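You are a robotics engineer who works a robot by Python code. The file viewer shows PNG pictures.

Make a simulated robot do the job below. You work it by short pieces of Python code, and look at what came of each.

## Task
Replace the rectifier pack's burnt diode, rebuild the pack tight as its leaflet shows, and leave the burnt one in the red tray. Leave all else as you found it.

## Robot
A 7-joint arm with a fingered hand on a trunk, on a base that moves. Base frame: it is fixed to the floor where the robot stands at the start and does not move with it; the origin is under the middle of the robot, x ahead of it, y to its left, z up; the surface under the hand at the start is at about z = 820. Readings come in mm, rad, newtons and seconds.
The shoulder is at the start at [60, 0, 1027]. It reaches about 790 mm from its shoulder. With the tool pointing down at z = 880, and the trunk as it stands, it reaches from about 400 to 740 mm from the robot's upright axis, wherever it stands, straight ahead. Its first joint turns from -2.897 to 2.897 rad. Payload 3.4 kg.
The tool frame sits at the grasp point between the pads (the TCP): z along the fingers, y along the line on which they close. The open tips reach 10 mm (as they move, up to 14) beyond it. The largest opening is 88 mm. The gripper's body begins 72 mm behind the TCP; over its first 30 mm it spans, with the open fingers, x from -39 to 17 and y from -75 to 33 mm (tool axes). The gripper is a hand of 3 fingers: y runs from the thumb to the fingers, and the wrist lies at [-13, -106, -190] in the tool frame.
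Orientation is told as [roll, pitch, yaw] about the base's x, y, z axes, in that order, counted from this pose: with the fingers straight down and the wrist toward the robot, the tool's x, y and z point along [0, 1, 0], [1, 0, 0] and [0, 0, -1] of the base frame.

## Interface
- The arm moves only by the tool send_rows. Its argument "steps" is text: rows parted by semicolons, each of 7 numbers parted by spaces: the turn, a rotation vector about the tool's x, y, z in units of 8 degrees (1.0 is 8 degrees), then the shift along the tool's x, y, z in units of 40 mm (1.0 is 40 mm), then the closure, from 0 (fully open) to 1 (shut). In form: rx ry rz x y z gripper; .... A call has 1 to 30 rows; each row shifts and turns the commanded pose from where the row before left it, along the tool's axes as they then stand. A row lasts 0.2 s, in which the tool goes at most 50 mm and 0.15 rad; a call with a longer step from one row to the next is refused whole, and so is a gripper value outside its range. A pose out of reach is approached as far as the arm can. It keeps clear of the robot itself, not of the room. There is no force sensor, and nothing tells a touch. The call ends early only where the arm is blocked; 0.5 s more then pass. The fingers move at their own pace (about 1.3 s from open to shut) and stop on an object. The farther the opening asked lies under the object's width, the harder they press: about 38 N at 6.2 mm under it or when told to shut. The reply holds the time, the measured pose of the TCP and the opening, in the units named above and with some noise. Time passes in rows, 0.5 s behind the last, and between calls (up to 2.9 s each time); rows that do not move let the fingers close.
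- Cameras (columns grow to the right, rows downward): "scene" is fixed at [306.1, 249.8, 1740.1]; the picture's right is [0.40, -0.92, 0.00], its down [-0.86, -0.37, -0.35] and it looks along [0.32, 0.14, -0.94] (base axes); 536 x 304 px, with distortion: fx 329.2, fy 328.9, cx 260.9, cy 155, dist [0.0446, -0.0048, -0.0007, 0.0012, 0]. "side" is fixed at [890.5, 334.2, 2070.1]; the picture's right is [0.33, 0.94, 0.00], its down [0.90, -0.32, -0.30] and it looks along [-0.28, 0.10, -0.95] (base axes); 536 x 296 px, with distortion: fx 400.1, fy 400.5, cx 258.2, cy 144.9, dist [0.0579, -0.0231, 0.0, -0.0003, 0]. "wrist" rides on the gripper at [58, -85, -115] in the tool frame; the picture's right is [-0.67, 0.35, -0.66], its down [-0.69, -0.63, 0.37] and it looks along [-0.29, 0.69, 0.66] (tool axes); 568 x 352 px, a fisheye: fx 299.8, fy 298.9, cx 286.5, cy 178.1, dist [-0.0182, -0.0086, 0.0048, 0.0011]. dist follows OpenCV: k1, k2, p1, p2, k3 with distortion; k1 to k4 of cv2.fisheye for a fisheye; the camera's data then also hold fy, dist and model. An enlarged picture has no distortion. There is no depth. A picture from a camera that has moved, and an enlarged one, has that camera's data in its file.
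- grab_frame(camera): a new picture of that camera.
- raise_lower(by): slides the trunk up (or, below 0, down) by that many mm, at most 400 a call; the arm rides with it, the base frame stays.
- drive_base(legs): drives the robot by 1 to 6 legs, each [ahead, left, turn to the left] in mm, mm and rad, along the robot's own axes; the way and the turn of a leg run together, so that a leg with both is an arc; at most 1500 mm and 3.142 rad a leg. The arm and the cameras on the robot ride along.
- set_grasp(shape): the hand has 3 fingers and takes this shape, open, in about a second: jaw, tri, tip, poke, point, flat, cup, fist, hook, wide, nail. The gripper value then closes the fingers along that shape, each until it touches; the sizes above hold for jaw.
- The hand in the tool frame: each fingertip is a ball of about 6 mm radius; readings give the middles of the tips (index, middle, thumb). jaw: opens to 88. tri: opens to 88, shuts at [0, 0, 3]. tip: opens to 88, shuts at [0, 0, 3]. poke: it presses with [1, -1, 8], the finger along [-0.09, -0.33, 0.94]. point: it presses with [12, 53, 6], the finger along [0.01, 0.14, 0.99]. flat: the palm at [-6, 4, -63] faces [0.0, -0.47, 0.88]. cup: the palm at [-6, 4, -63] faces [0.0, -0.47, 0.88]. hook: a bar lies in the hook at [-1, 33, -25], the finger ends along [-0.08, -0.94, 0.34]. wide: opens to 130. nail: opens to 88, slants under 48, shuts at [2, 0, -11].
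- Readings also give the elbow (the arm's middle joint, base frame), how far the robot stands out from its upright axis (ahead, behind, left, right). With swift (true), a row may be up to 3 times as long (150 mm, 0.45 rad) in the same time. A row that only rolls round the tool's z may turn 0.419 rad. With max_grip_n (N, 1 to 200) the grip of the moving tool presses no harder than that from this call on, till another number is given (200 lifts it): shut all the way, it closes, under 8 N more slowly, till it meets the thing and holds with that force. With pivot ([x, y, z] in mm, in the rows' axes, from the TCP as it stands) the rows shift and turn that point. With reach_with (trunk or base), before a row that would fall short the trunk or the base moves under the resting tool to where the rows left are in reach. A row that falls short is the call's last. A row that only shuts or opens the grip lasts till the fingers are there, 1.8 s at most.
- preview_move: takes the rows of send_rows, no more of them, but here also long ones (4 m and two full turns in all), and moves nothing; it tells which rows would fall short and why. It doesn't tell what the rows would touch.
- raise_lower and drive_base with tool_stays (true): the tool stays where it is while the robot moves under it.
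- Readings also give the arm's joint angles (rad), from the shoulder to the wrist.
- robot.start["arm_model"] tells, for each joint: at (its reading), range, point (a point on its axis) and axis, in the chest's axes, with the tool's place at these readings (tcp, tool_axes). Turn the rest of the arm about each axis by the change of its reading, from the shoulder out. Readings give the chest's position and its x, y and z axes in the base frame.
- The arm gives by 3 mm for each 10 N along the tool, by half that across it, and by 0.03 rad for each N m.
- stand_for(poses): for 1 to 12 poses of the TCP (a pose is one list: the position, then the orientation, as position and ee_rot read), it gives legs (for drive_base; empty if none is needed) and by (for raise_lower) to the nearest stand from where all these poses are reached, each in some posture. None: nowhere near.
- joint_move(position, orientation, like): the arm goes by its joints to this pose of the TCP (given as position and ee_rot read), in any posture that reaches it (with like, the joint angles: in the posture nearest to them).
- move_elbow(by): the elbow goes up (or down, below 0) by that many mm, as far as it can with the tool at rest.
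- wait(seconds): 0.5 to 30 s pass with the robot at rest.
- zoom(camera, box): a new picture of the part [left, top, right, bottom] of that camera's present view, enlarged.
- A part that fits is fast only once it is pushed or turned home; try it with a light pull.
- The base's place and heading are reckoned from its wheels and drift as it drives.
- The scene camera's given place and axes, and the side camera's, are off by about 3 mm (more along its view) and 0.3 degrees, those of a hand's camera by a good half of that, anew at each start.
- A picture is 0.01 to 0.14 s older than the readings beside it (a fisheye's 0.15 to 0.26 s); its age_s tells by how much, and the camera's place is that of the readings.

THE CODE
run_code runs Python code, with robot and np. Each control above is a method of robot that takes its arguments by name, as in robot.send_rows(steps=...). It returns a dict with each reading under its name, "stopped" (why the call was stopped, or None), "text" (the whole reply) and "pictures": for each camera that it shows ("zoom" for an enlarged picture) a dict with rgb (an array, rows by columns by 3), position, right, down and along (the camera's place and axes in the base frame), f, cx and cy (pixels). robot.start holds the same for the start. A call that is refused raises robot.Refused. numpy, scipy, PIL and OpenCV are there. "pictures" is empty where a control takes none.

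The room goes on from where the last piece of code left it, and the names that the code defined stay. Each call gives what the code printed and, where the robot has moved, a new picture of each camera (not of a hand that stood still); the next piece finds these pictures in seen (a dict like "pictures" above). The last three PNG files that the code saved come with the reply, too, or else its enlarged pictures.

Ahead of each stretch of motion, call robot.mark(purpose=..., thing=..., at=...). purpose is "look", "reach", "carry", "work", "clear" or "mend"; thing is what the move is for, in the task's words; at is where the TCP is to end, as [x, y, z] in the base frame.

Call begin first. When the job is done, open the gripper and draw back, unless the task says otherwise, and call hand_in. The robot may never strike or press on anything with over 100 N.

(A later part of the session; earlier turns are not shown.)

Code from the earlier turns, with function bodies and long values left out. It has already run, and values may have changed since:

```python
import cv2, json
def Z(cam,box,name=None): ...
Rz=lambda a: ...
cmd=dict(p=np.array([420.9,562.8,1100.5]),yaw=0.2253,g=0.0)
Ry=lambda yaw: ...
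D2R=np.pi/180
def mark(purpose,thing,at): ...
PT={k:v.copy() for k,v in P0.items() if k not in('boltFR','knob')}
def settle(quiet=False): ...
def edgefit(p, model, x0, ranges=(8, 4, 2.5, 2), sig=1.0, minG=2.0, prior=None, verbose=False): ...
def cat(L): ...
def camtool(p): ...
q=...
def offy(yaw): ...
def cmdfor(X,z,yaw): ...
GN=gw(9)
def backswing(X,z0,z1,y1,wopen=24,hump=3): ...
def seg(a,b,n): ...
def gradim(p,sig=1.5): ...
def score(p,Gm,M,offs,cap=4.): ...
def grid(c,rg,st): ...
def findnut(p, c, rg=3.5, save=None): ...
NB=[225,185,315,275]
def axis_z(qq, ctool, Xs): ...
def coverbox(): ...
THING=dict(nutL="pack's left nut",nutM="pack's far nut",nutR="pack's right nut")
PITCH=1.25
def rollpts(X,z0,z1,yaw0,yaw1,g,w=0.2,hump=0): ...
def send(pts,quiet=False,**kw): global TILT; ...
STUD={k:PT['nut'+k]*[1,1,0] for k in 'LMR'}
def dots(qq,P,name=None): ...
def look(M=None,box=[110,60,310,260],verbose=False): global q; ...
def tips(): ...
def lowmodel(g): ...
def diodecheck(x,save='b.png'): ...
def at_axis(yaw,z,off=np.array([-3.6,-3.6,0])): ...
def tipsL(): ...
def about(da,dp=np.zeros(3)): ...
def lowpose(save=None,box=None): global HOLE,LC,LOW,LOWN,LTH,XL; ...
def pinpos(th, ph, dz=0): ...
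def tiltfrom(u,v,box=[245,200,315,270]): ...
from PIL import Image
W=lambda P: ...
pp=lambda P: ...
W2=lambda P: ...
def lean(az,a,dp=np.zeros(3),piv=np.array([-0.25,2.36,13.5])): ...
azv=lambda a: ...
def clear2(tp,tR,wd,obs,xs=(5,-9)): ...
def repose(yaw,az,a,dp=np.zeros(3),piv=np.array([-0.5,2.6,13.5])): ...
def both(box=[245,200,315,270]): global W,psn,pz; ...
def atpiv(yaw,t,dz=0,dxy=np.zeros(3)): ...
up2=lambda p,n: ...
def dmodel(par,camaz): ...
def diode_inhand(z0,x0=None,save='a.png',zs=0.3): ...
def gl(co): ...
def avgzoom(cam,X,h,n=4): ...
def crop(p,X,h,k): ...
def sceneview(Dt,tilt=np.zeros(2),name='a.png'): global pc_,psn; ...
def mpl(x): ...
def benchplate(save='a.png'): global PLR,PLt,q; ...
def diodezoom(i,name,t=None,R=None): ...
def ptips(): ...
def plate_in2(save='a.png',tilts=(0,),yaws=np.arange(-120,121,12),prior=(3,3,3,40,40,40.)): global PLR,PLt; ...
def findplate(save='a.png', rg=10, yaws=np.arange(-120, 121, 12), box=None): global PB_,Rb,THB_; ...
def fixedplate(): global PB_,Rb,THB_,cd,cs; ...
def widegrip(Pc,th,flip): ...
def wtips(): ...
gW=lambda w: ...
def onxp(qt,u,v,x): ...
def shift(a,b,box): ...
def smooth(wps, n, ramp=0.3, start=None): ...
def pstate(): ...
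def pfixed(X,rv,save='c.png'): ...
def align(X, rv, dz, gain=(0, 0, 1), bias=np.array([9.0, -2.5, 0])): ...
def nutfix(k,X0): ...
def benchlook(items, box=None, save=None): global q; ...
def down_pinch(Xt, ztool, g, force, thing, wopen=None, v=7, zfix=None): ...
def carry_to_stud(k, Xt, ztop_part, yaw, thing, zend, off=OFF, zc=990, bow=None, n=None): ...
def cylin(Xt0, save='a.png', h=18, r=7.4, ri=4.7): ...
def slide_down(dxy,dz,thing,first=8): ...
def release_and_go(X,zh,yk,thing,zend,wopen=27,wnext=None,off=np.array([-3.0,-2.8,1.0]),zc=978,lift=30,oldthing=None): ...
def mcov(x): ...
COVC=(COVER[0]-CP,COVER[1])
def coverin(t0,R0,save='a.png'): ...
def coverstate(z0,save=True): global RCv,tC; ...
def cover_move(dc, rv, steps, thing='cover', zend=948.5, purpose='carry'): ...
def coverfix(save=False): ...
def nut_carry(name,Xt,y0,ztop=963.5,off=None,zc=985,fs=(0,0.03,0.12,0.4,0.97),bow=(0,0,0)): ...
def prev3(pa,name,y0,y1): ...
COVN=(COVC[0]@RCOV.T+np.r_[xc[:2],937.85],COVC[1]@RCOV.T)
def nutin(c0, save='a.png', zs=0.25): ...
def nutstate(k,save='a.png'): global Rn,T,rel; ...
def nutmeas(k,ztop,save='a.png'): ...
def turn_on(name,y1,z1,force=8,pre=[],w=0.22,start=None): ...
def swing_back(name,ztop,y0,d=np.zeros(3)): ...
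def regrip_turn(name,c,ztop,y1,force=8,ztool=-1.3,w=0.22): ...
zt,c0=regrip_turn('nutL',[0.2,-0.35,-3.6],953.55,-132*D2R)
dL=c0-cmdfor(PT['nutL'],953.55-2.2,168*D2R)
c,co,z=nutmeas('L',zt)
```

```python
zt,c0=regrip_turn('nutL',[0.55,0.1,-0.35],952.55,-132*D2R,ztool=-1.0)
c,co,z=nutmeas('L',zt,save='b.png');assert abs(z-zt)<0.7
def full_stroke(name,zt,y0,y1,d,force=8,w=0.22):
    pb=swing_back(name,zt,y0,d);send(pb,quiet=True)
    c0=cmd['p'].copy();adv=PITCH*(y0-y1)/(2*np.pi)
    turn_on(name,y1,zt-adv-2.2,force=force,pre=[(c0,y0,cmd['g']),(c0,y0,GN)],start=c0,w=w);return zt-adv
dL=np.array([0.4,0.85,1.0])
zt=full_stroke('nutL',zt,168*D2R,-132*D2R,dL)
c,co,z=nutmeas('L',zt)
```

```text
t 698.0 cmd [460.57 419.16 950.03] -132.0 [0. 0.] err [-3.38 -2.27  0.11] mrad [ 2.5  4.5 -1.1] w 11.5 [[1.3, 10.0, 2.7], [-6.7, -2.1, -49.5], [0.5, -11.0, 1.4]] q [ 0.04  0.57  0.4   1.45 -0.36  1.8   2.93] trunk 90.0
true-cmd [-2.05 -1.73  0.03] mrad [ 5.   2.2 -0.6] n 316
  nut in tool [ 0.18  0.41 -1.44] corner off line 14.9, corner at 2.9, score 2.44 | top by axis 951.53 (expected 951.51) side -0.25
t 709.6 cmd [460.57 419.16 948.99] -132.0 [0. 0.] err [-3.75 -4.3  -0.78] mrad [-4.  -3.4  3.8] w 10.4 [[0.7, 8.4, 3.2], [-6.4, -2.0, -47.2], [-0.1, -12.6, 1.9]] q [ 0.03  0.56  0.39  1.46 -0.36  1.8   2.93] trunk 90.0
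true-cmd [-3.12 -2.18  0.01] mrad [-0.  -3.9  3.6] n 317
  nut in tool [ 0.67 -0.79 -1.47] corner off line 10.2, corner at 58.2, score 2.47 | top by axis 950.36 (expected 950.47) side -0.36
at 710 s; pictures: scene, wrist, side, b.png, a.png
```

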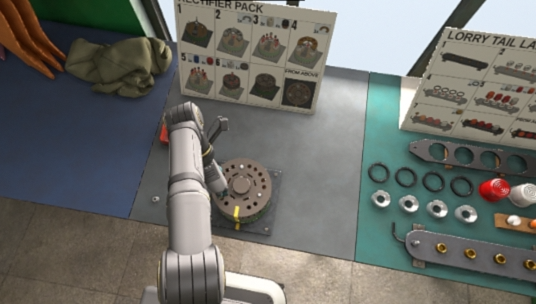

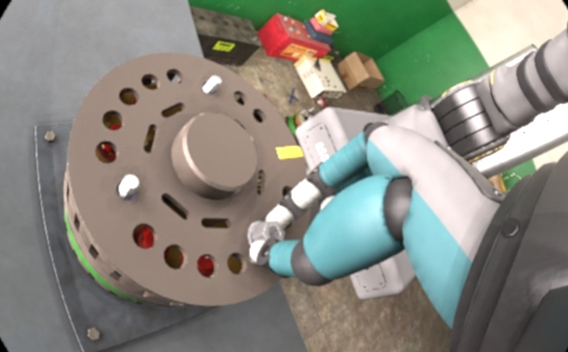

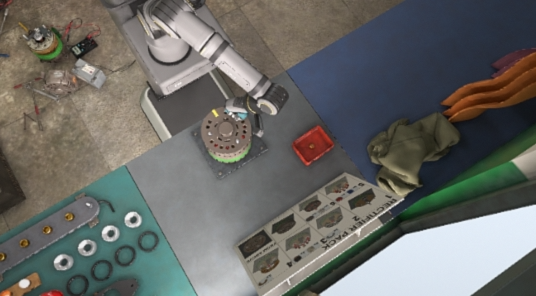

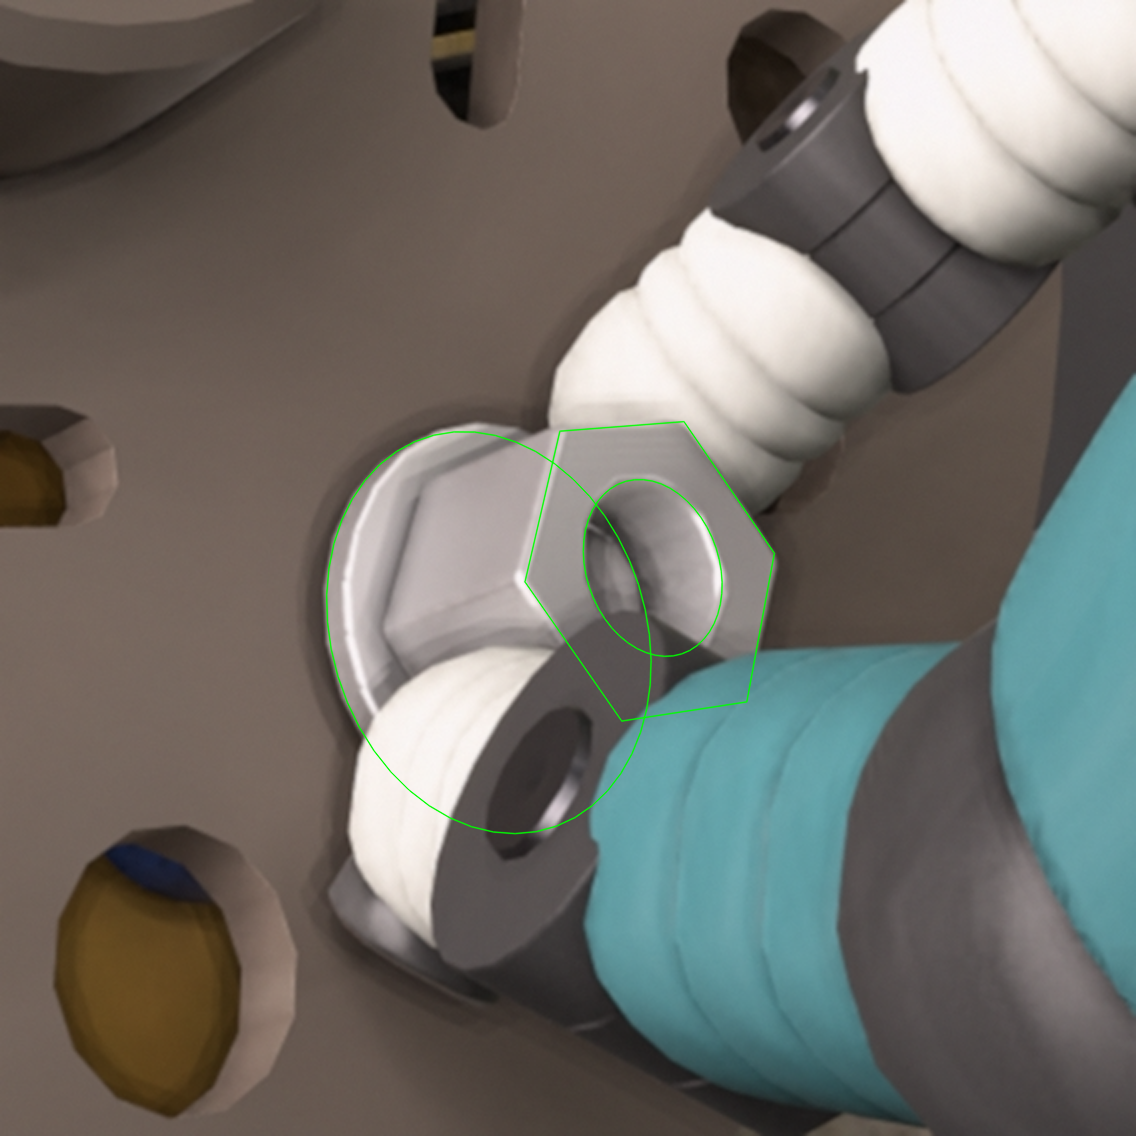

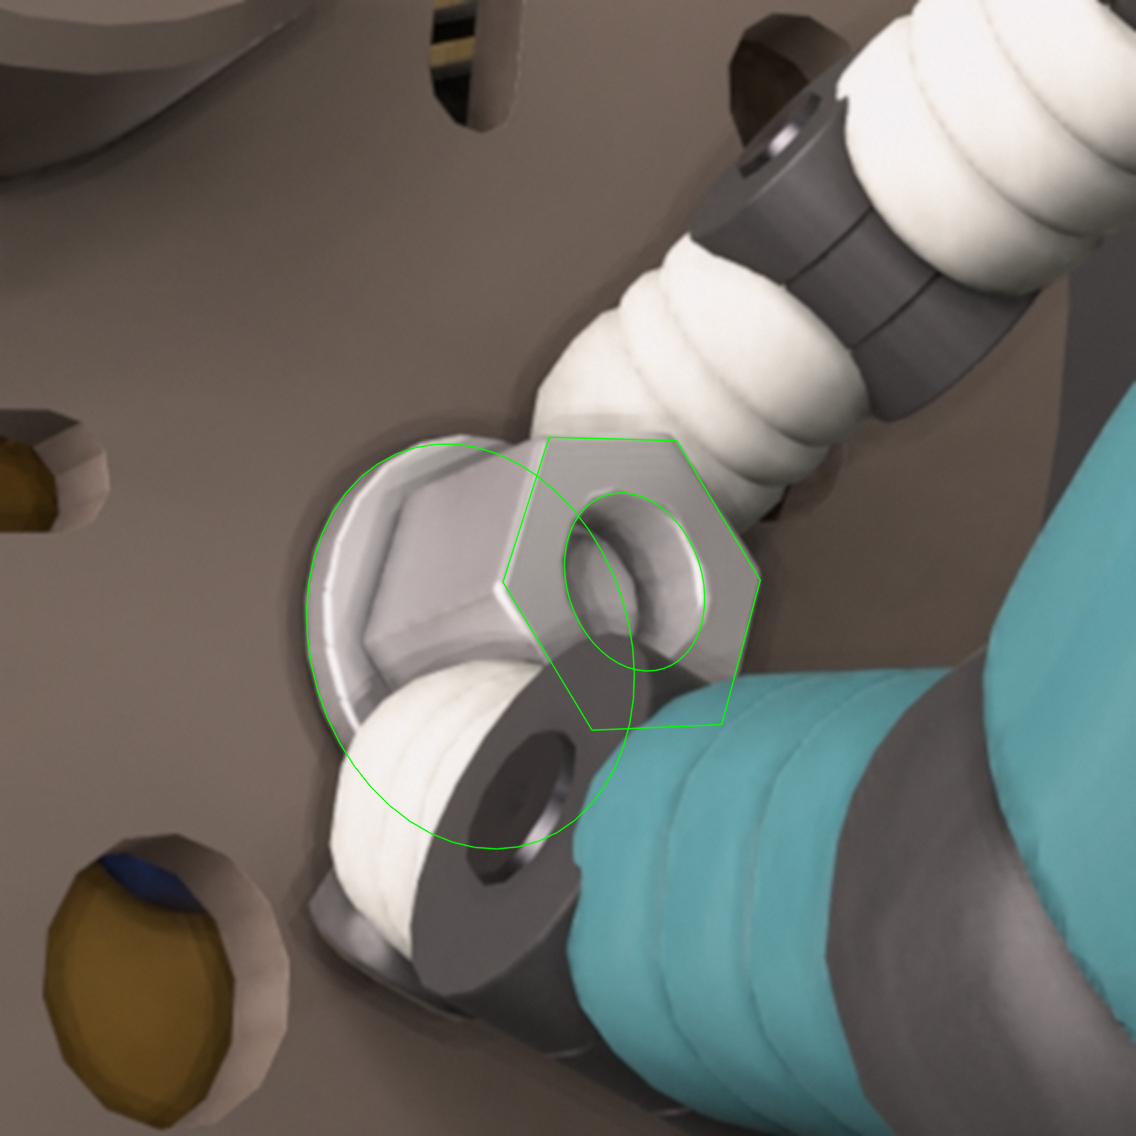

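```python
def full_stroke(name,zt,y0,y1,d,force=8,w=0.22,zmin=947.7):
    pb=swing_back(name,max(zt,zmin+2.2),y0,d);send(pb,quiet=True)
    c0=cmd['p'].copy();adv=PITCH*(y0-y1)/(2*np.pi)
    turn_on(name,y1,max(zt-adv-2.2,zmin),force=force,pre=[(c0,y0,cmd['g']),(c0,y0,GN)],start=c0,w=w);return zt-adv
zt=full_stroke('nutL',950.42,168*D2R,-132*D2R,dL)
c,co,z=nutmeas('L',zt)
```

```text
t 721.4 cmd [460.57 419.16 948.43] -132.0 [0. 0.] err [-4.26 -1.76 -0.54] mrad [-4.9  0.1 -4.5] w 9.6 [[1.5, 9.5, 3.3], [-6.8, -1.9, -46.8], [-2.6, -12.3, 1.3]] q [ 0.01  0.56  0.36  1.46 -0.35  1.8   2.93] trunk 90.0
true-cmd [-4.1  -0.75  0.19] mrad [-1.7  0.4 -3.4] n 311
  nut in tool [ 2.07 -0.24 -0.76] corner off line -11.3, corner at 36.7, score 2.71 | top by axis 949.57 (expected 949.38) side -0.51
at 721 s; pictures: scene, wrist, side, a.png
```

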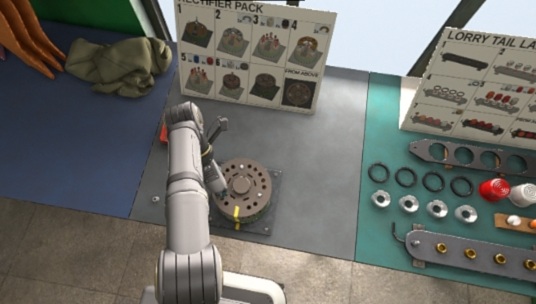

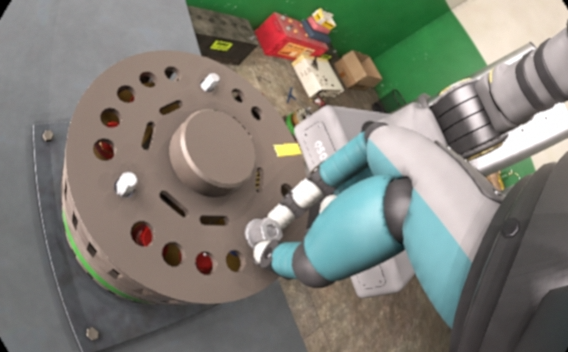

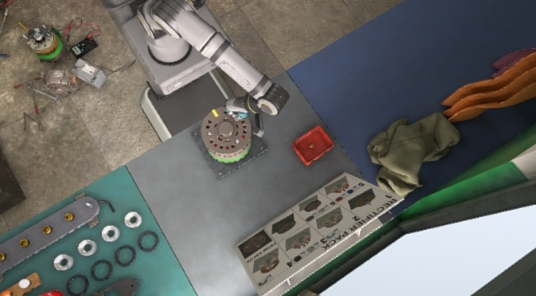

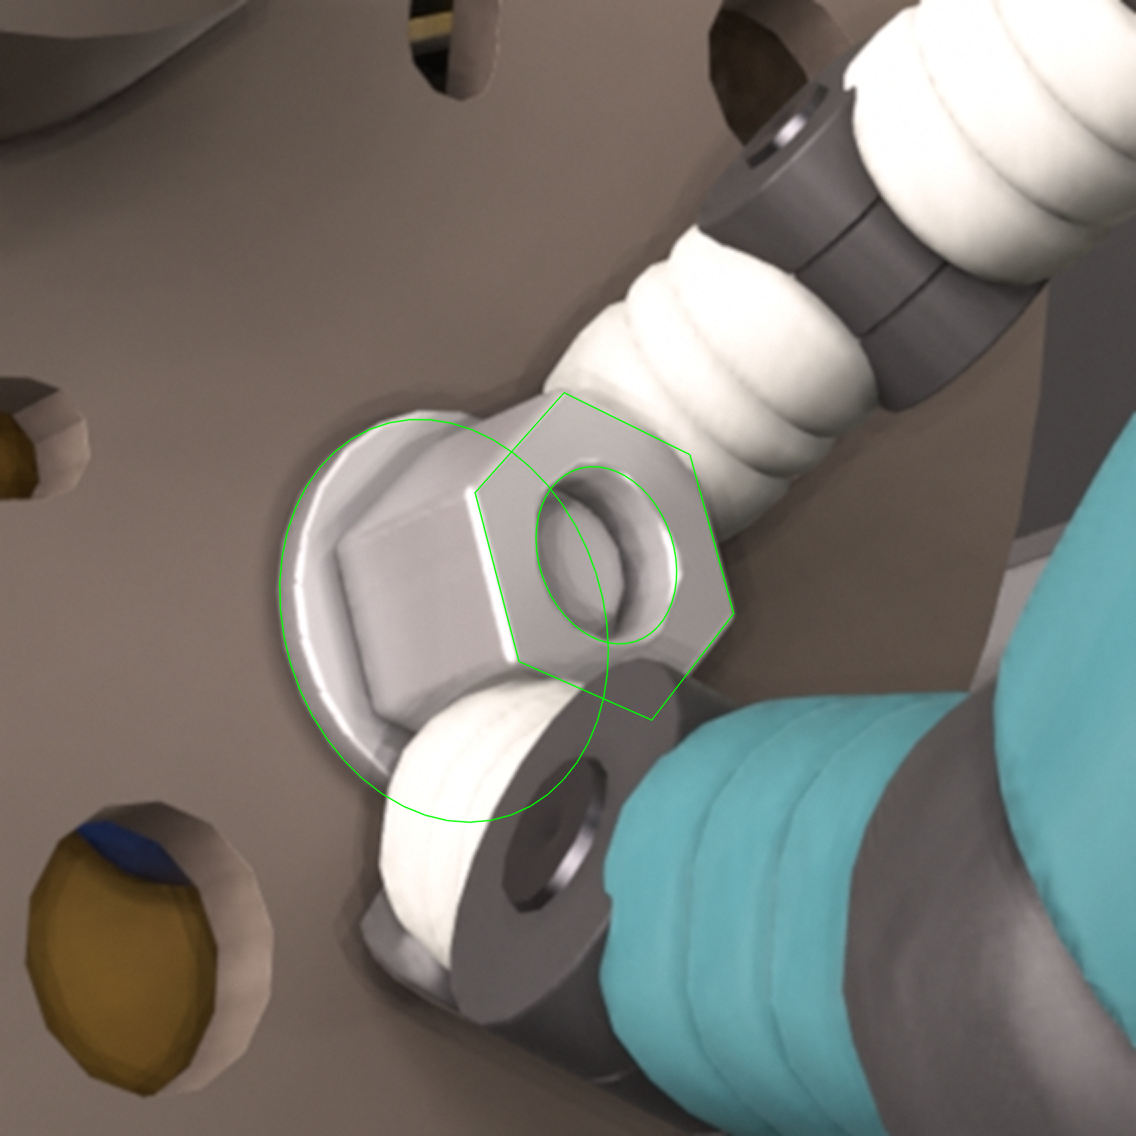

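```python
pb=swing_back('nutL',950.2,-53*D2R,np.array([0.0,0.6,0.9]));send(pb,quiet=True);settle()
c,co,z=nutmeas('L',949.4)
def studdepth(k,save='b.png'):
    # how far the stud's tip lies under the nut's top, from one wrist picture
    p=Z('wrist',[240,205,300,265]);Image.fromarray(cv2.resize(p['rgb'],None,fx=2,fy=2,interpolation=cv2.INTER_CUBIC)).save(save);return p
p=studdepth('L')
```

```text
t 725.3 cmd [459.82 418.3  950.27] -53.0 [0. 0.] err [-4.85 -3.52 -1.  ] mrad [-1.2  0.5  3. ] w 26.1 [[0.3, 17.4, 2.9], [-6.8, -3.1, -40.1], [-0.8, -17.9, 2.3]] q [ 0.05  0.11  0.48  2.06 -0.79  1.14  1.98] trunk 90.0
true-cmd [-5.27 -0.93 -1.63] mrad [-1.7  2.1  0.6] n 289
  nut in tool [ 2.74  1.92 -0.76] corner off line 22.4, corner at 29.4, score 3.28 | top by axis 948.54 (expected 949.40) side -0.51
at 725 s; pictures: scene, wrist, side, a.png, b.png
```

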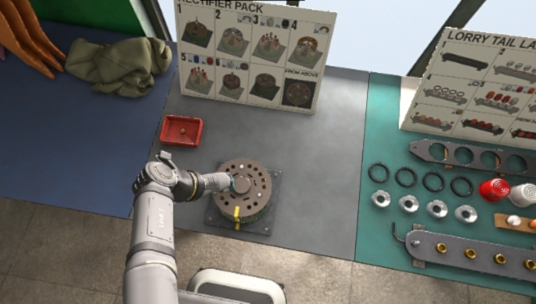

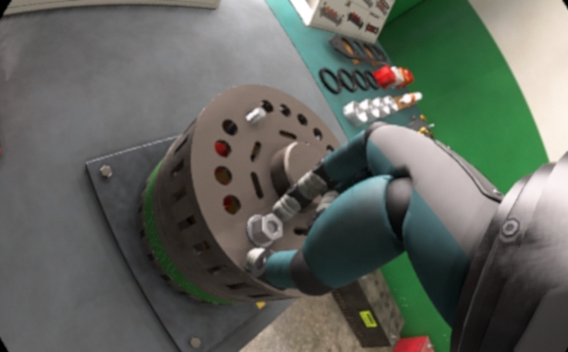

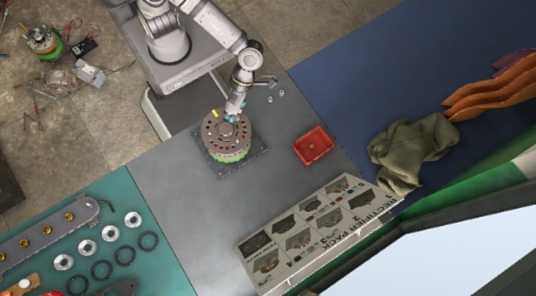

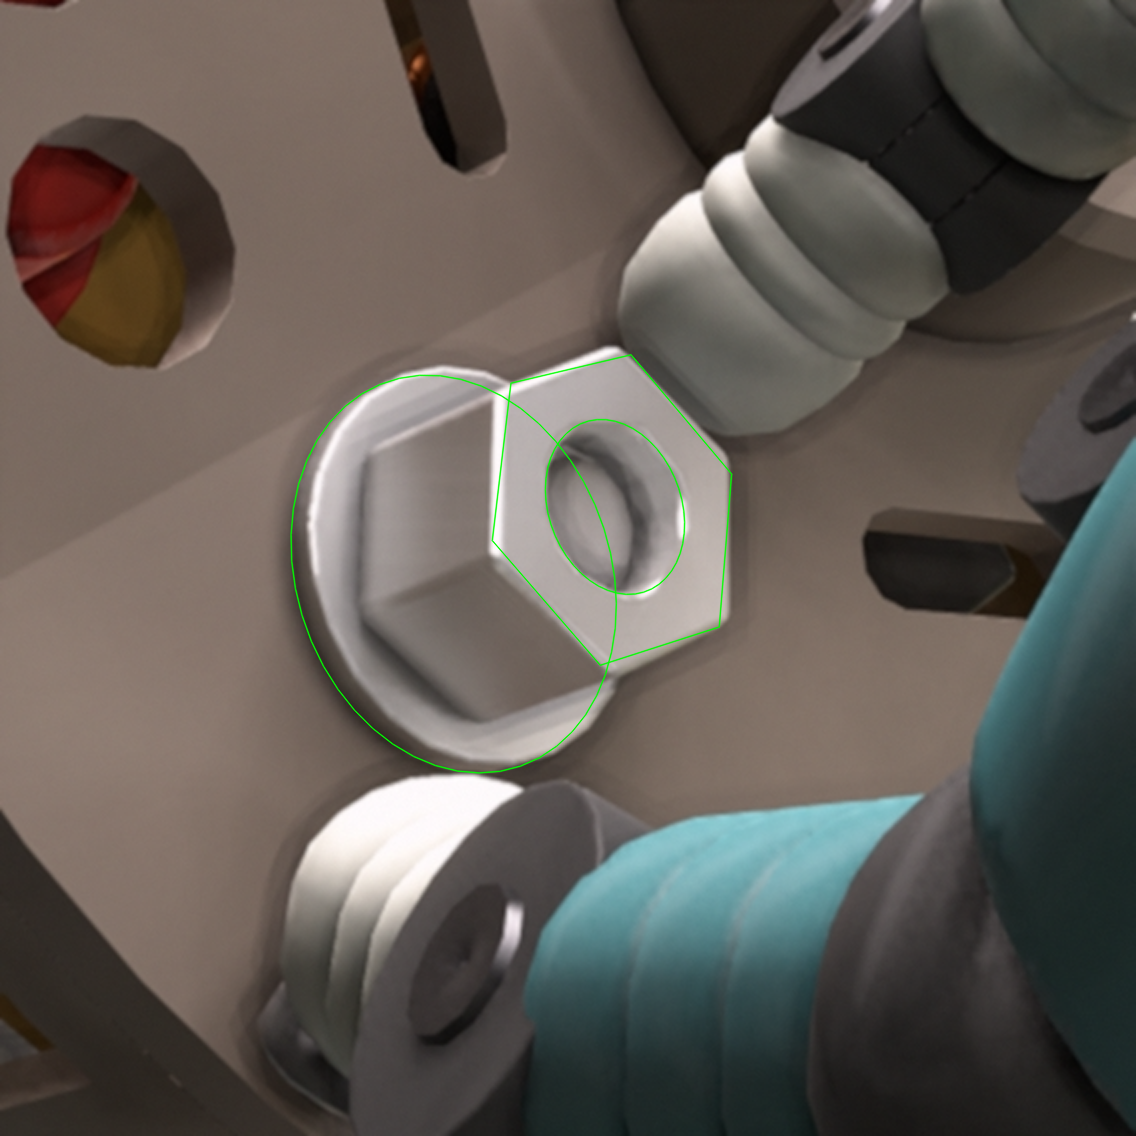

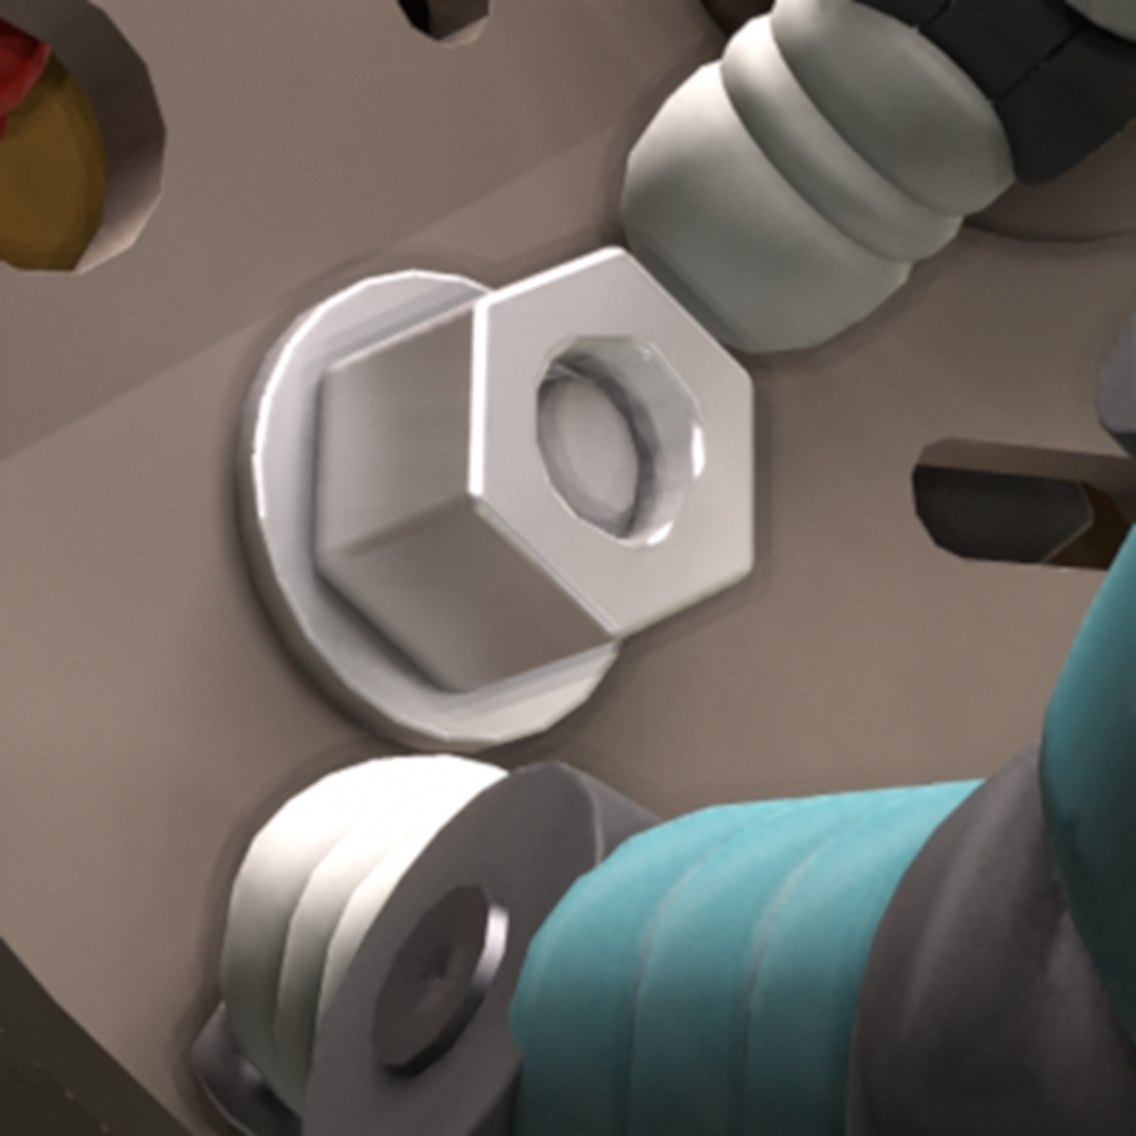

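```python
def hexfit(c,co,save='a.png',box=[238,200,302,264]):
    p=Z('wrist',box);qq=camtool(p);best=None
    def mk(x):
        cs=[np.array([x[3]*np.cos(x[2]+k*np.pi/3),x[3]*np.sin(x[2]+k*np.pi/3),0]) for k in range(7)]
        P,T=cat([seg(cs[k]*0.88+cs[k+1]*0.12,cs[k]*0.12+cs[k+1]*0.88,14) for k in range(6)]);return P+[x[0],x[1],c[2]],T
    Gm=gradim(p,2.0);bs=(-1,)
    for a in np.arange(0,60,1.5):
        P,T=mk([0,0,a*D2R,7.1]);P=P-[0,0,c[2]];offs=grid(c,0.8,0.1);s=score(qq,Gm,(P,T),offs,cap=2.5);i=s.argmax()
        if s[i]>bs[0]:bs=(s[i],a,offs[i])
    x,n=edgefit(qq,mk,[*bs[2][:2],bs[1]*D2R,7.1],ranges=(5,4,3),sig=1.5,minG=0.8)
    co=(-((x[2]/D2R+30)%60-30))%60-30
    yw=np.arctan2(q['tR'][1,1],q['tR'][0,1])/D2R
    print('  hex: centre',x[:2],'R %.2f corner off line %.1f corner at %.1f inl %d'%(x[3],co,(yw+co)%60,n))
    if save: dots(qq,mk(x)[0],save)
    return np.array([x[0],x[1],c[2]]),co
c2,co2=hexfit(c,co)
xc=coverfix('b.png')
```

```text
hex: centre [2.51 1.98] R 7.18 corner off line 28.4 corner at 35.4 inl 60
multifit [483.95 373.73 938.02  -4.51  -3.11   5.88] [(401, 480), (418, 480)] med 0.25
cover: centre [0.65 0.17 0.32] rot [-4.51 -3.11  5.88]
at 725 s; pictures: a.png, b.png
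```

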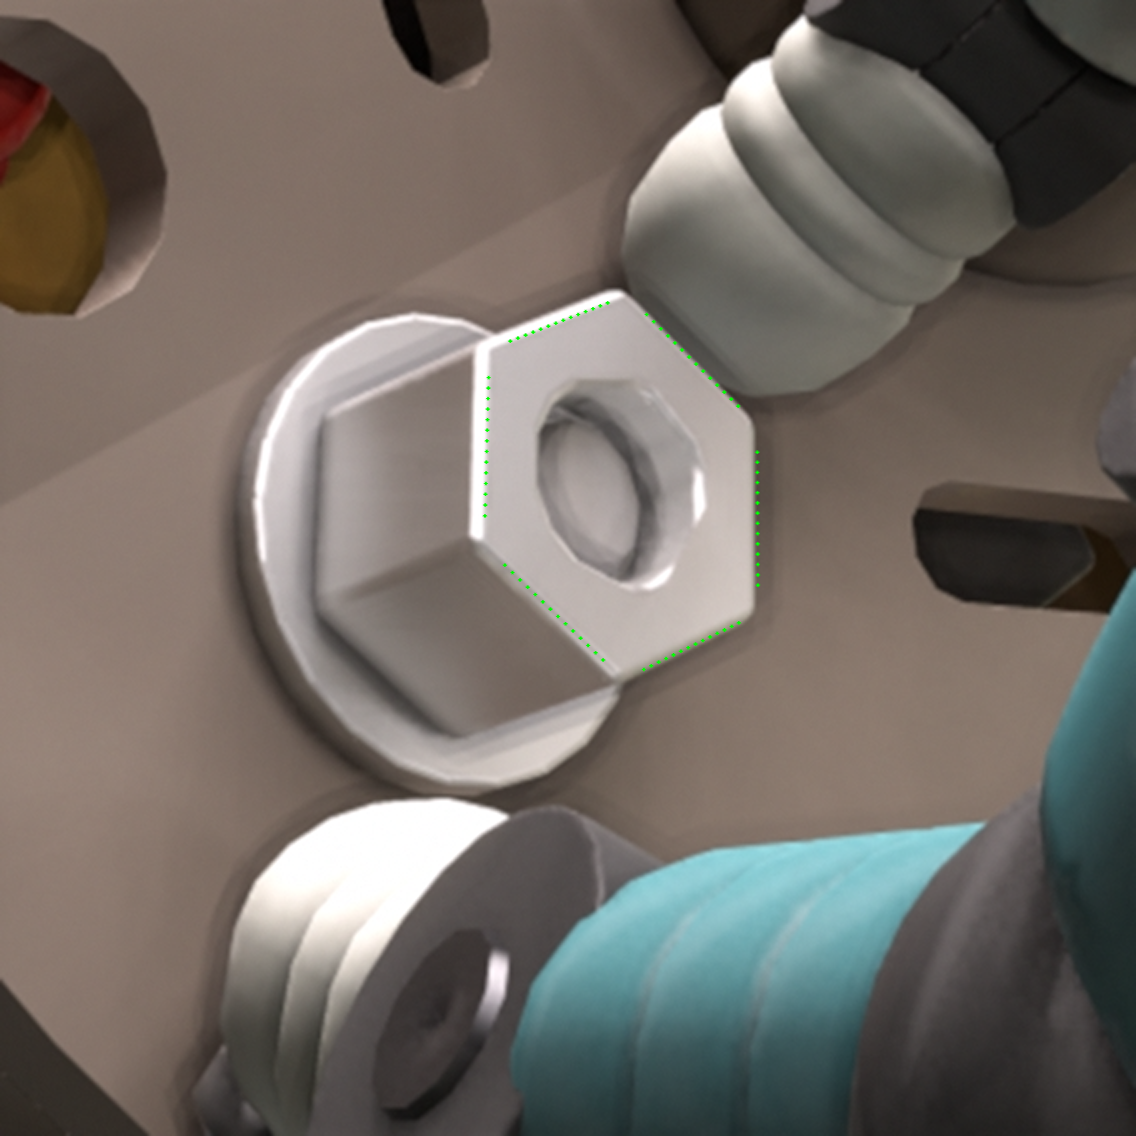

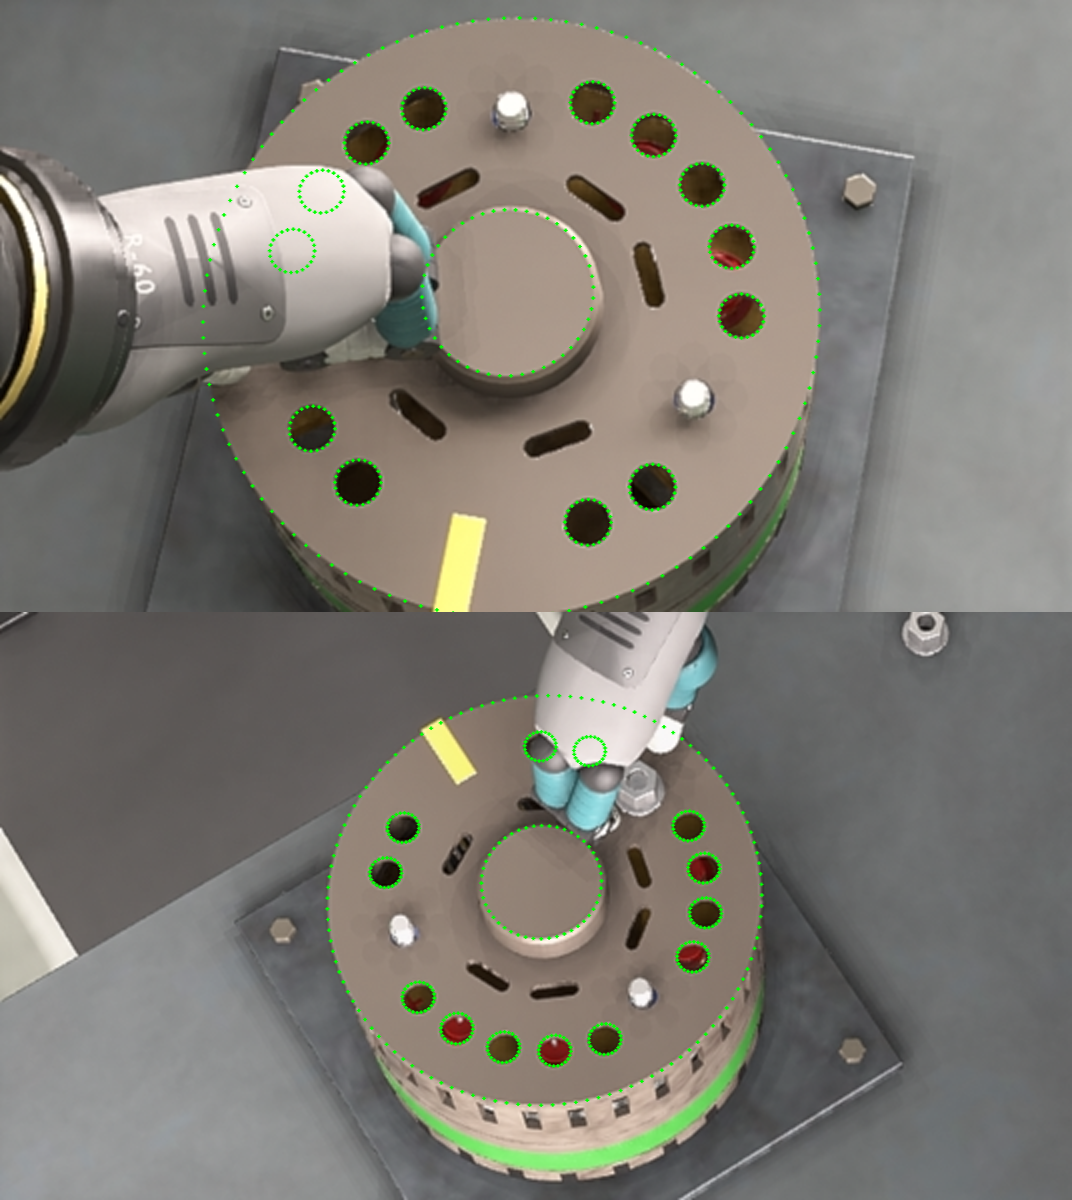

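```python
def setcov():
    global COVN
    R=Rz(xc[5]/1000);COVN=(COVC[0]@R.T+np.r_[xc[:2],937.85],COVC[1]@R.T)
setcov()
c,co,z=nutmeas('L',949.3,save=None)
y=cmd['yaw'];c0=cmd['p']+Ry(y)@(np.array([c[0],c[1],0])-[0.4,0.6,0])+[0,0,-0.5]
turn_on('nutL',-125*D2R,947.7,force=14,pre=[(c0,y,cmd['g']),(c0,y,GN)],start=c0,w=0.15)
c,co,z=nutmeas('L',949.3,save='b.png');c2,co2=hexfit(c,co)
```

```text
true-cmd [-5.02 -1.33 -1.56] mrad [-1.9  3.   2.6] n 292
  nut in tool [ 2.57  2.18 -0.59] corner off line 28.3, corner at 35.3, score 3.24 | top by axis 949.23 (expected 949.30) side -0.28
t 729.9 cmd [460.87 419.15 948.49] -125.0 [0. 0.] err [-3.77 -2.09  0.87] mrad [ 2.4 -3.1  1.8] w 6.8 [[0.8, 10.7, 4.1], [-6.7, -2.0, -40.5], [0.6, -11.3, 3.7]] q [-0.01  0.53  0.36  1.5  -0.4   1.76  2.83] trunk 90.0
true-cmd [-2.48 -0.43  0.55] mrad [ 6.8 -2.8 -1.7] n 317
  nut in tool [ 0.65  0.23 -0.27] corner off line 8.4, corner at 3.4, score 2.33 | top by axis 948.40 (expected 949.30) side -1.20
  hex: centre [0.52 0.17] R 7.12 corner off line 6.4 corner at 1.3 inl 43
at 730 s; pictures: scene, wrist, side, b.png, a.png
```

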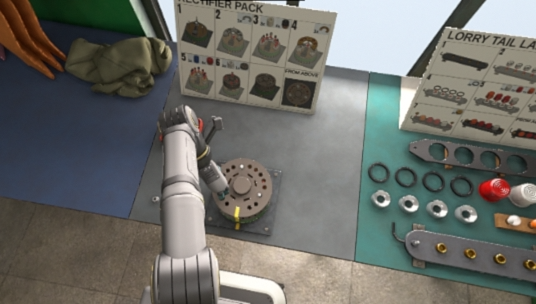

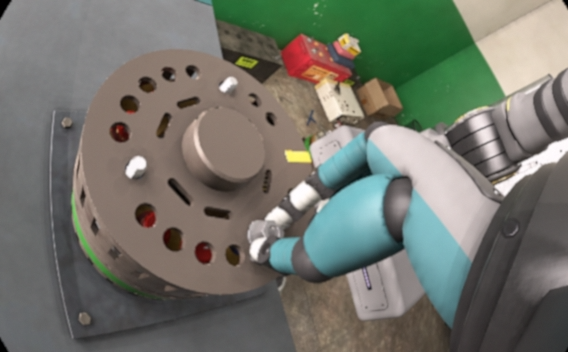

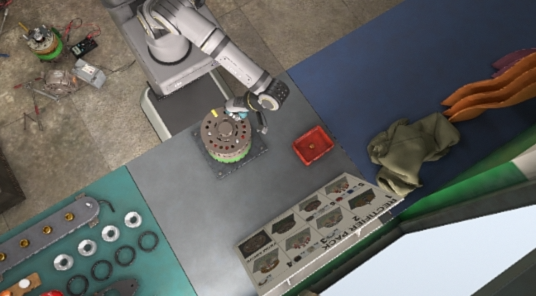

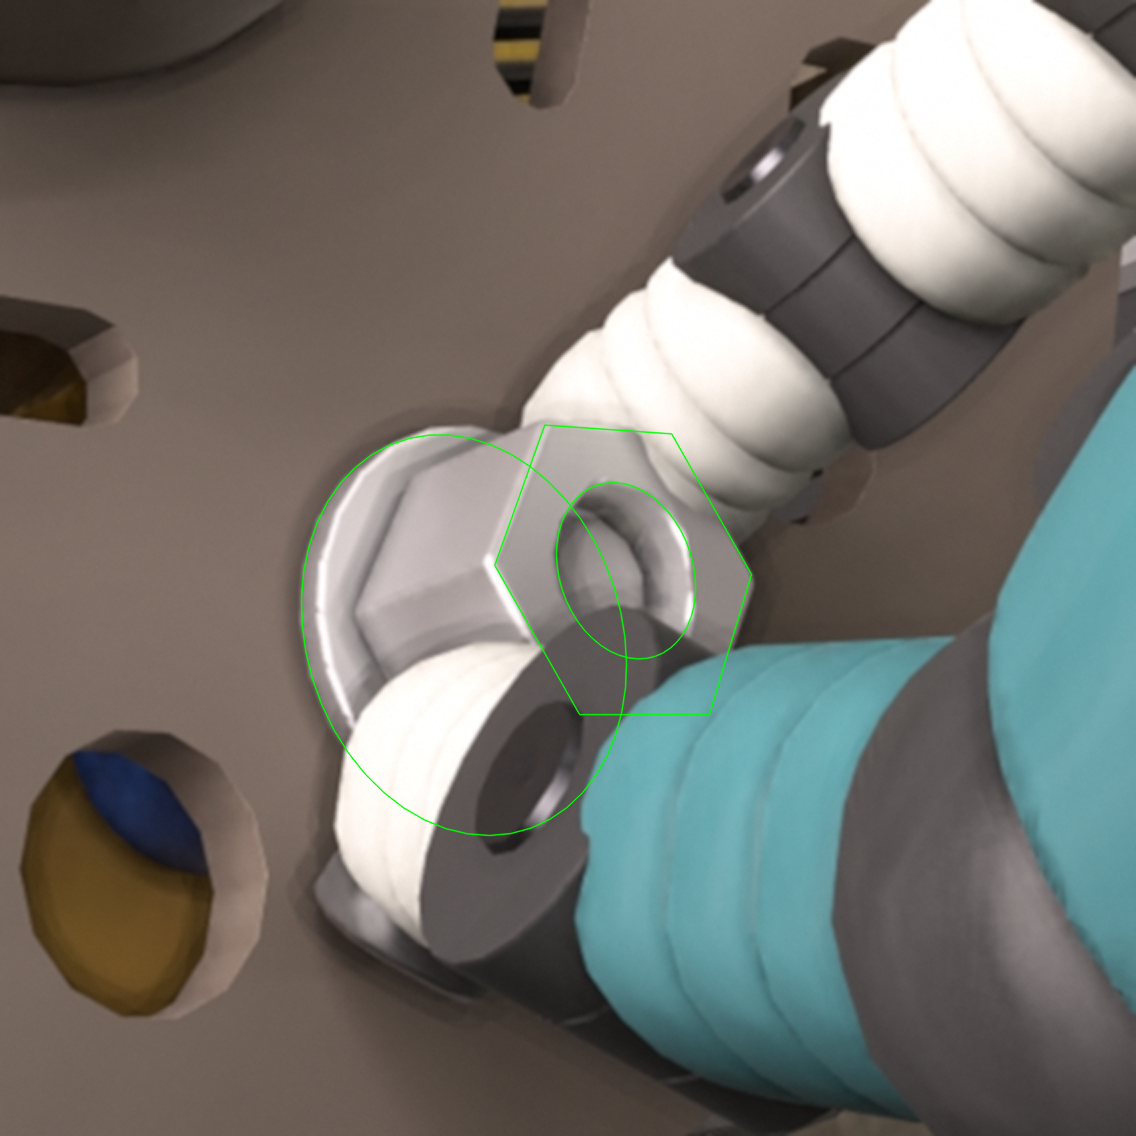

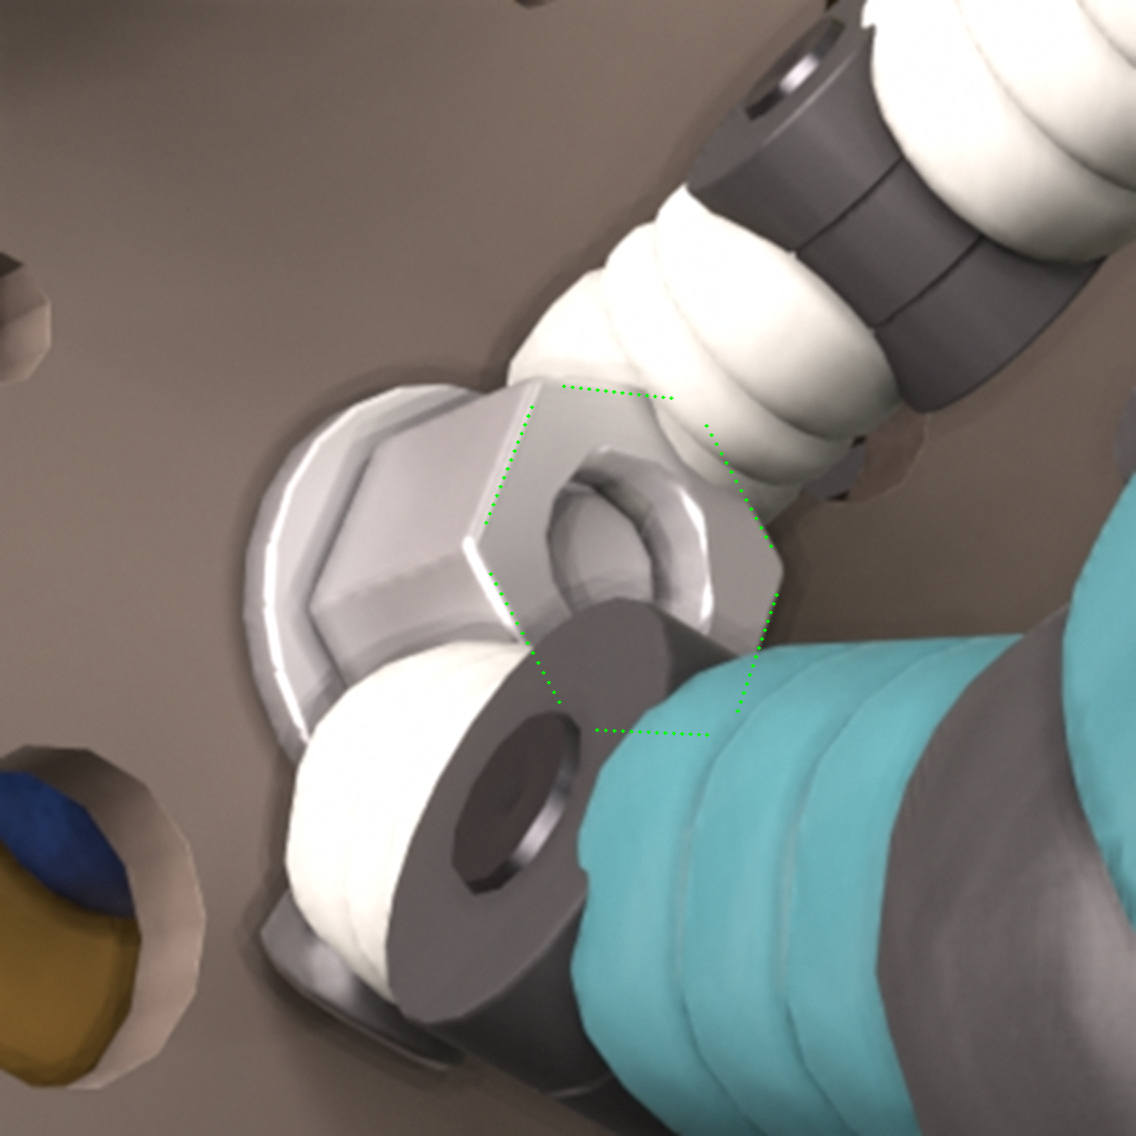

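```python
p0=cmd['p'].copy();y=cmd['yaw']
mark('work',"pack's left nut",p0)
send([(p0,y-4.5*D2R,GN),(p0,y-9*D2R,GN)],quiet=True);settle()
xc=coverfix();setcov()
c,co,z=nutmeas('L',949.2,save=None);c2,co2=hexfit(c,co)
```

```text
t 732.0 cmd [460.87 419.15 948.49] -134.0 [0. 0.] err [-4.3  -2.32 -0.14] mrad [-0.6 -3.  -1.9] w 7.5 [[0.8, 10.7, 4.1], [-6.7, -2.0, -40.5], [-0.8, -11.1, 2.8]] q [-0.01  0.56  0.33  1.44 -0.32  1.8   2.94] trunk 90.0
multifit [483.46 372.63 937.94  -5.59  -6.87   9.55] [(415, 480), (434, 480)] med 0.25
cover: centre [ 0.15 -0.93  0.24] rot [-5.59 -6.87  9.55]
true-cmd [-2.34 -1.65  0.27] mrad [ 4.2 -0.8 -1.7] n 322
  nut in tool [ 0.05  0.68 -0.44] corner off line 10.7, corner at 56.7, score 2.44 | top by axis 949.54 (expected 949.20) side -0.28
  hex: centre [-0.06  0.73] R 7.13 corner off line 12.8 corner at 58.7 inl 55
at 732 s; pictures: scene, wrist, side, a.png
```

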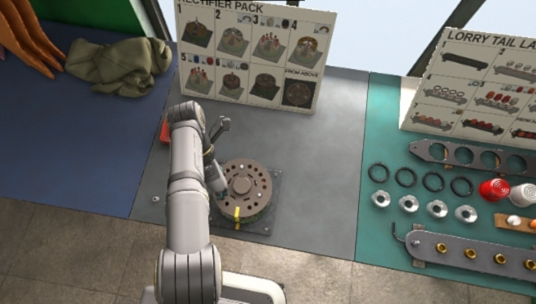

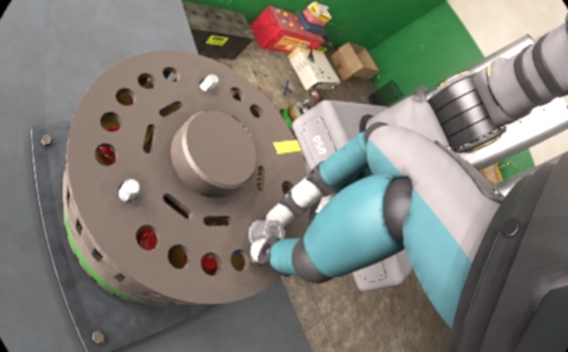

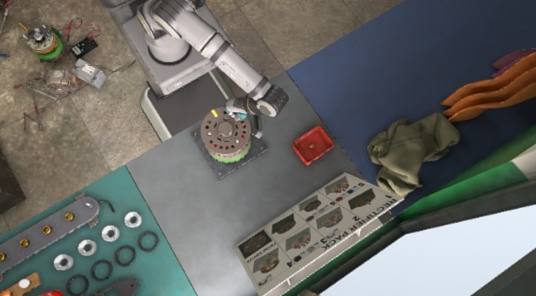

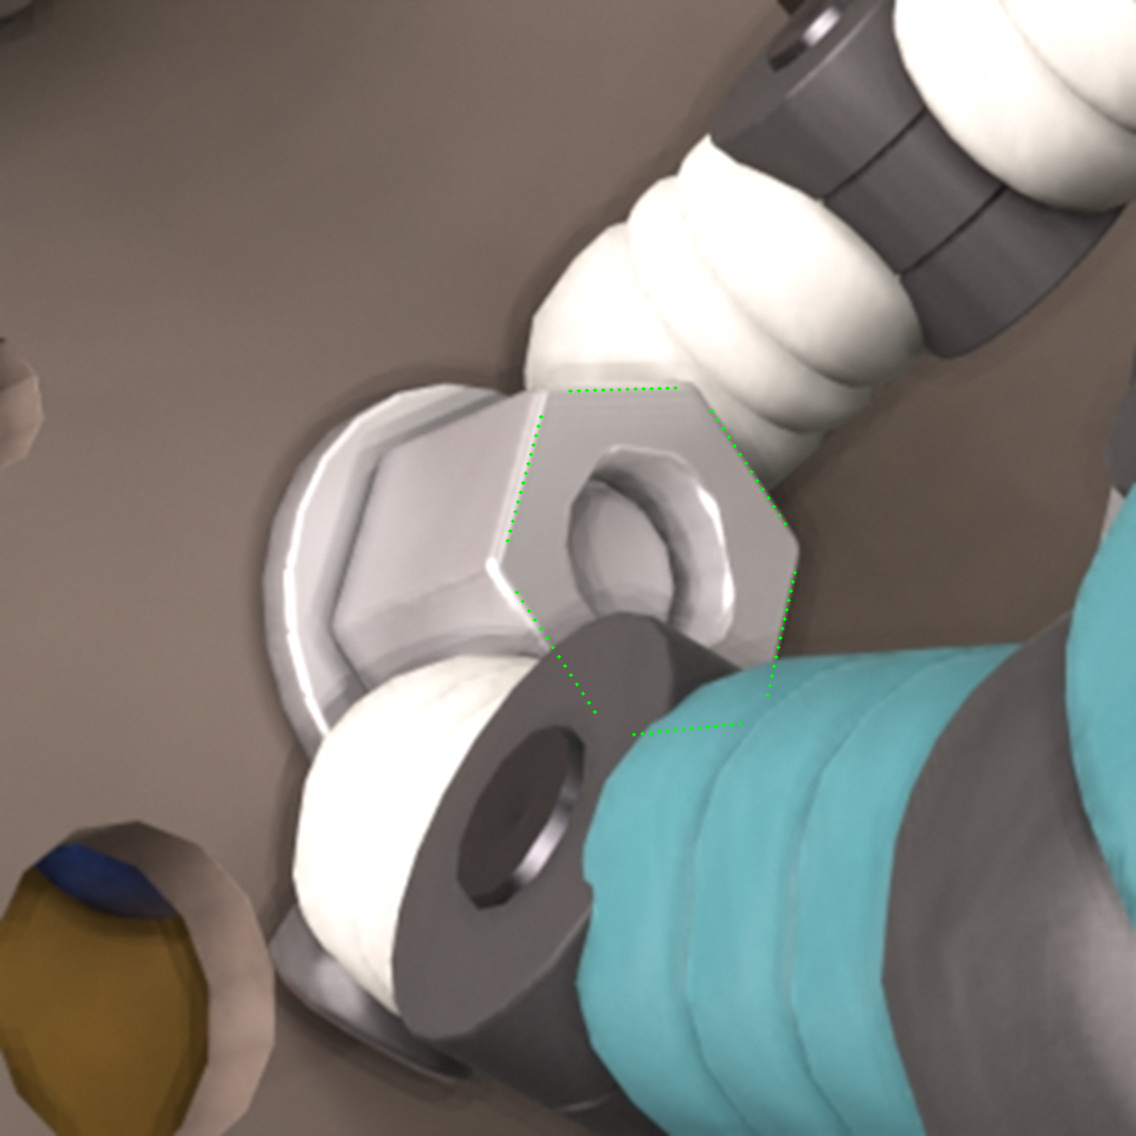

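```python
import os,glob
print(os.getcwd());fs=sorted(glob.glob('*'));print(len(fs),fs[:40],fs[-20:])
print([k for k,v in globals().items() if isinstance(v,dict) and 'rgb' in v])
```

```text
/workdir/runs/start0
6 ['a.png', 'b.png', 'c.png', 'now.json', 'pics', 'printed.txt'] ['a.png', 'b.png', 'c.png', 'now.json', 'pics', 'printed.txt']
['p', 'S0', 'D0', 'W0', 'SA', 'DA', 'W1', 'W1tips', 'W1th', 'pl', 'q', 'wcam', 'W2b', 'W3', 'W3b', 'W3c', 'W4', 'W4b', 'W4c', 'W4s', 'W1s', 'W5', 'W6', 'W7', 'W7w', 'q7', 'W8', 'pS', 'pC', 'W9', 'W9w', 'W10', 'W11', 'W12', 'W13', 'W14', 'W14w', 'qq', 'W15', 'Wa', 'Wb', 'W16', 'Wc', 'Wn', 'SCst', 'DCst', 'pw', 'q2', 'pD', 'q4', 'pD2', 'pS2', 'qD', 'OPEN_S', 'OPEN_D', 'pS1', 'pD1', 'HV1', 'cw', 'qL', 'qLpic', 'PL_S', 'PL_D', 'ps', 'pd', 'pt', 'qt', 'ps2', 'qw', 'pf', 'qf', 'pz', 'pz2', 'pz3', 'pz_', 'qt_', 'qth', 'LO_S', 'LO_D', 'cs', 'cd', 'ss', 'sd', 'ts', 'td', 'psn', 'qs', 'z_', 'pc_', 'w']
at 732 s; pictures: none, as the robot has not moved
```

```python
names=['W1','W2b','W3','W3b','W3c','W4','W4b','W4c','W5','W6','W7','W8']
ims=[]
for n in names:
    im=cv2.resize(globals()[n]['rgb'],(380,380));cv2.putText(im,n,(8,28),0,0.9,(255,255,0),2);ims.append(im)
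Image.fromarray(np.vstack([np.hstack(ims[i:i+4]) for i in (0,4,8)])).save('a.png')
fs=sorted(glob.glob('pics/*'));print(len(fs),fs[:5])
```

```text
3752 ['pics/000_scene.json', 'pics/000_scene.png', 'pics/000_side.json', 'pics/000_side.png', 'pics/000_wrist.json']
at 732 s; pictures: a.png
```

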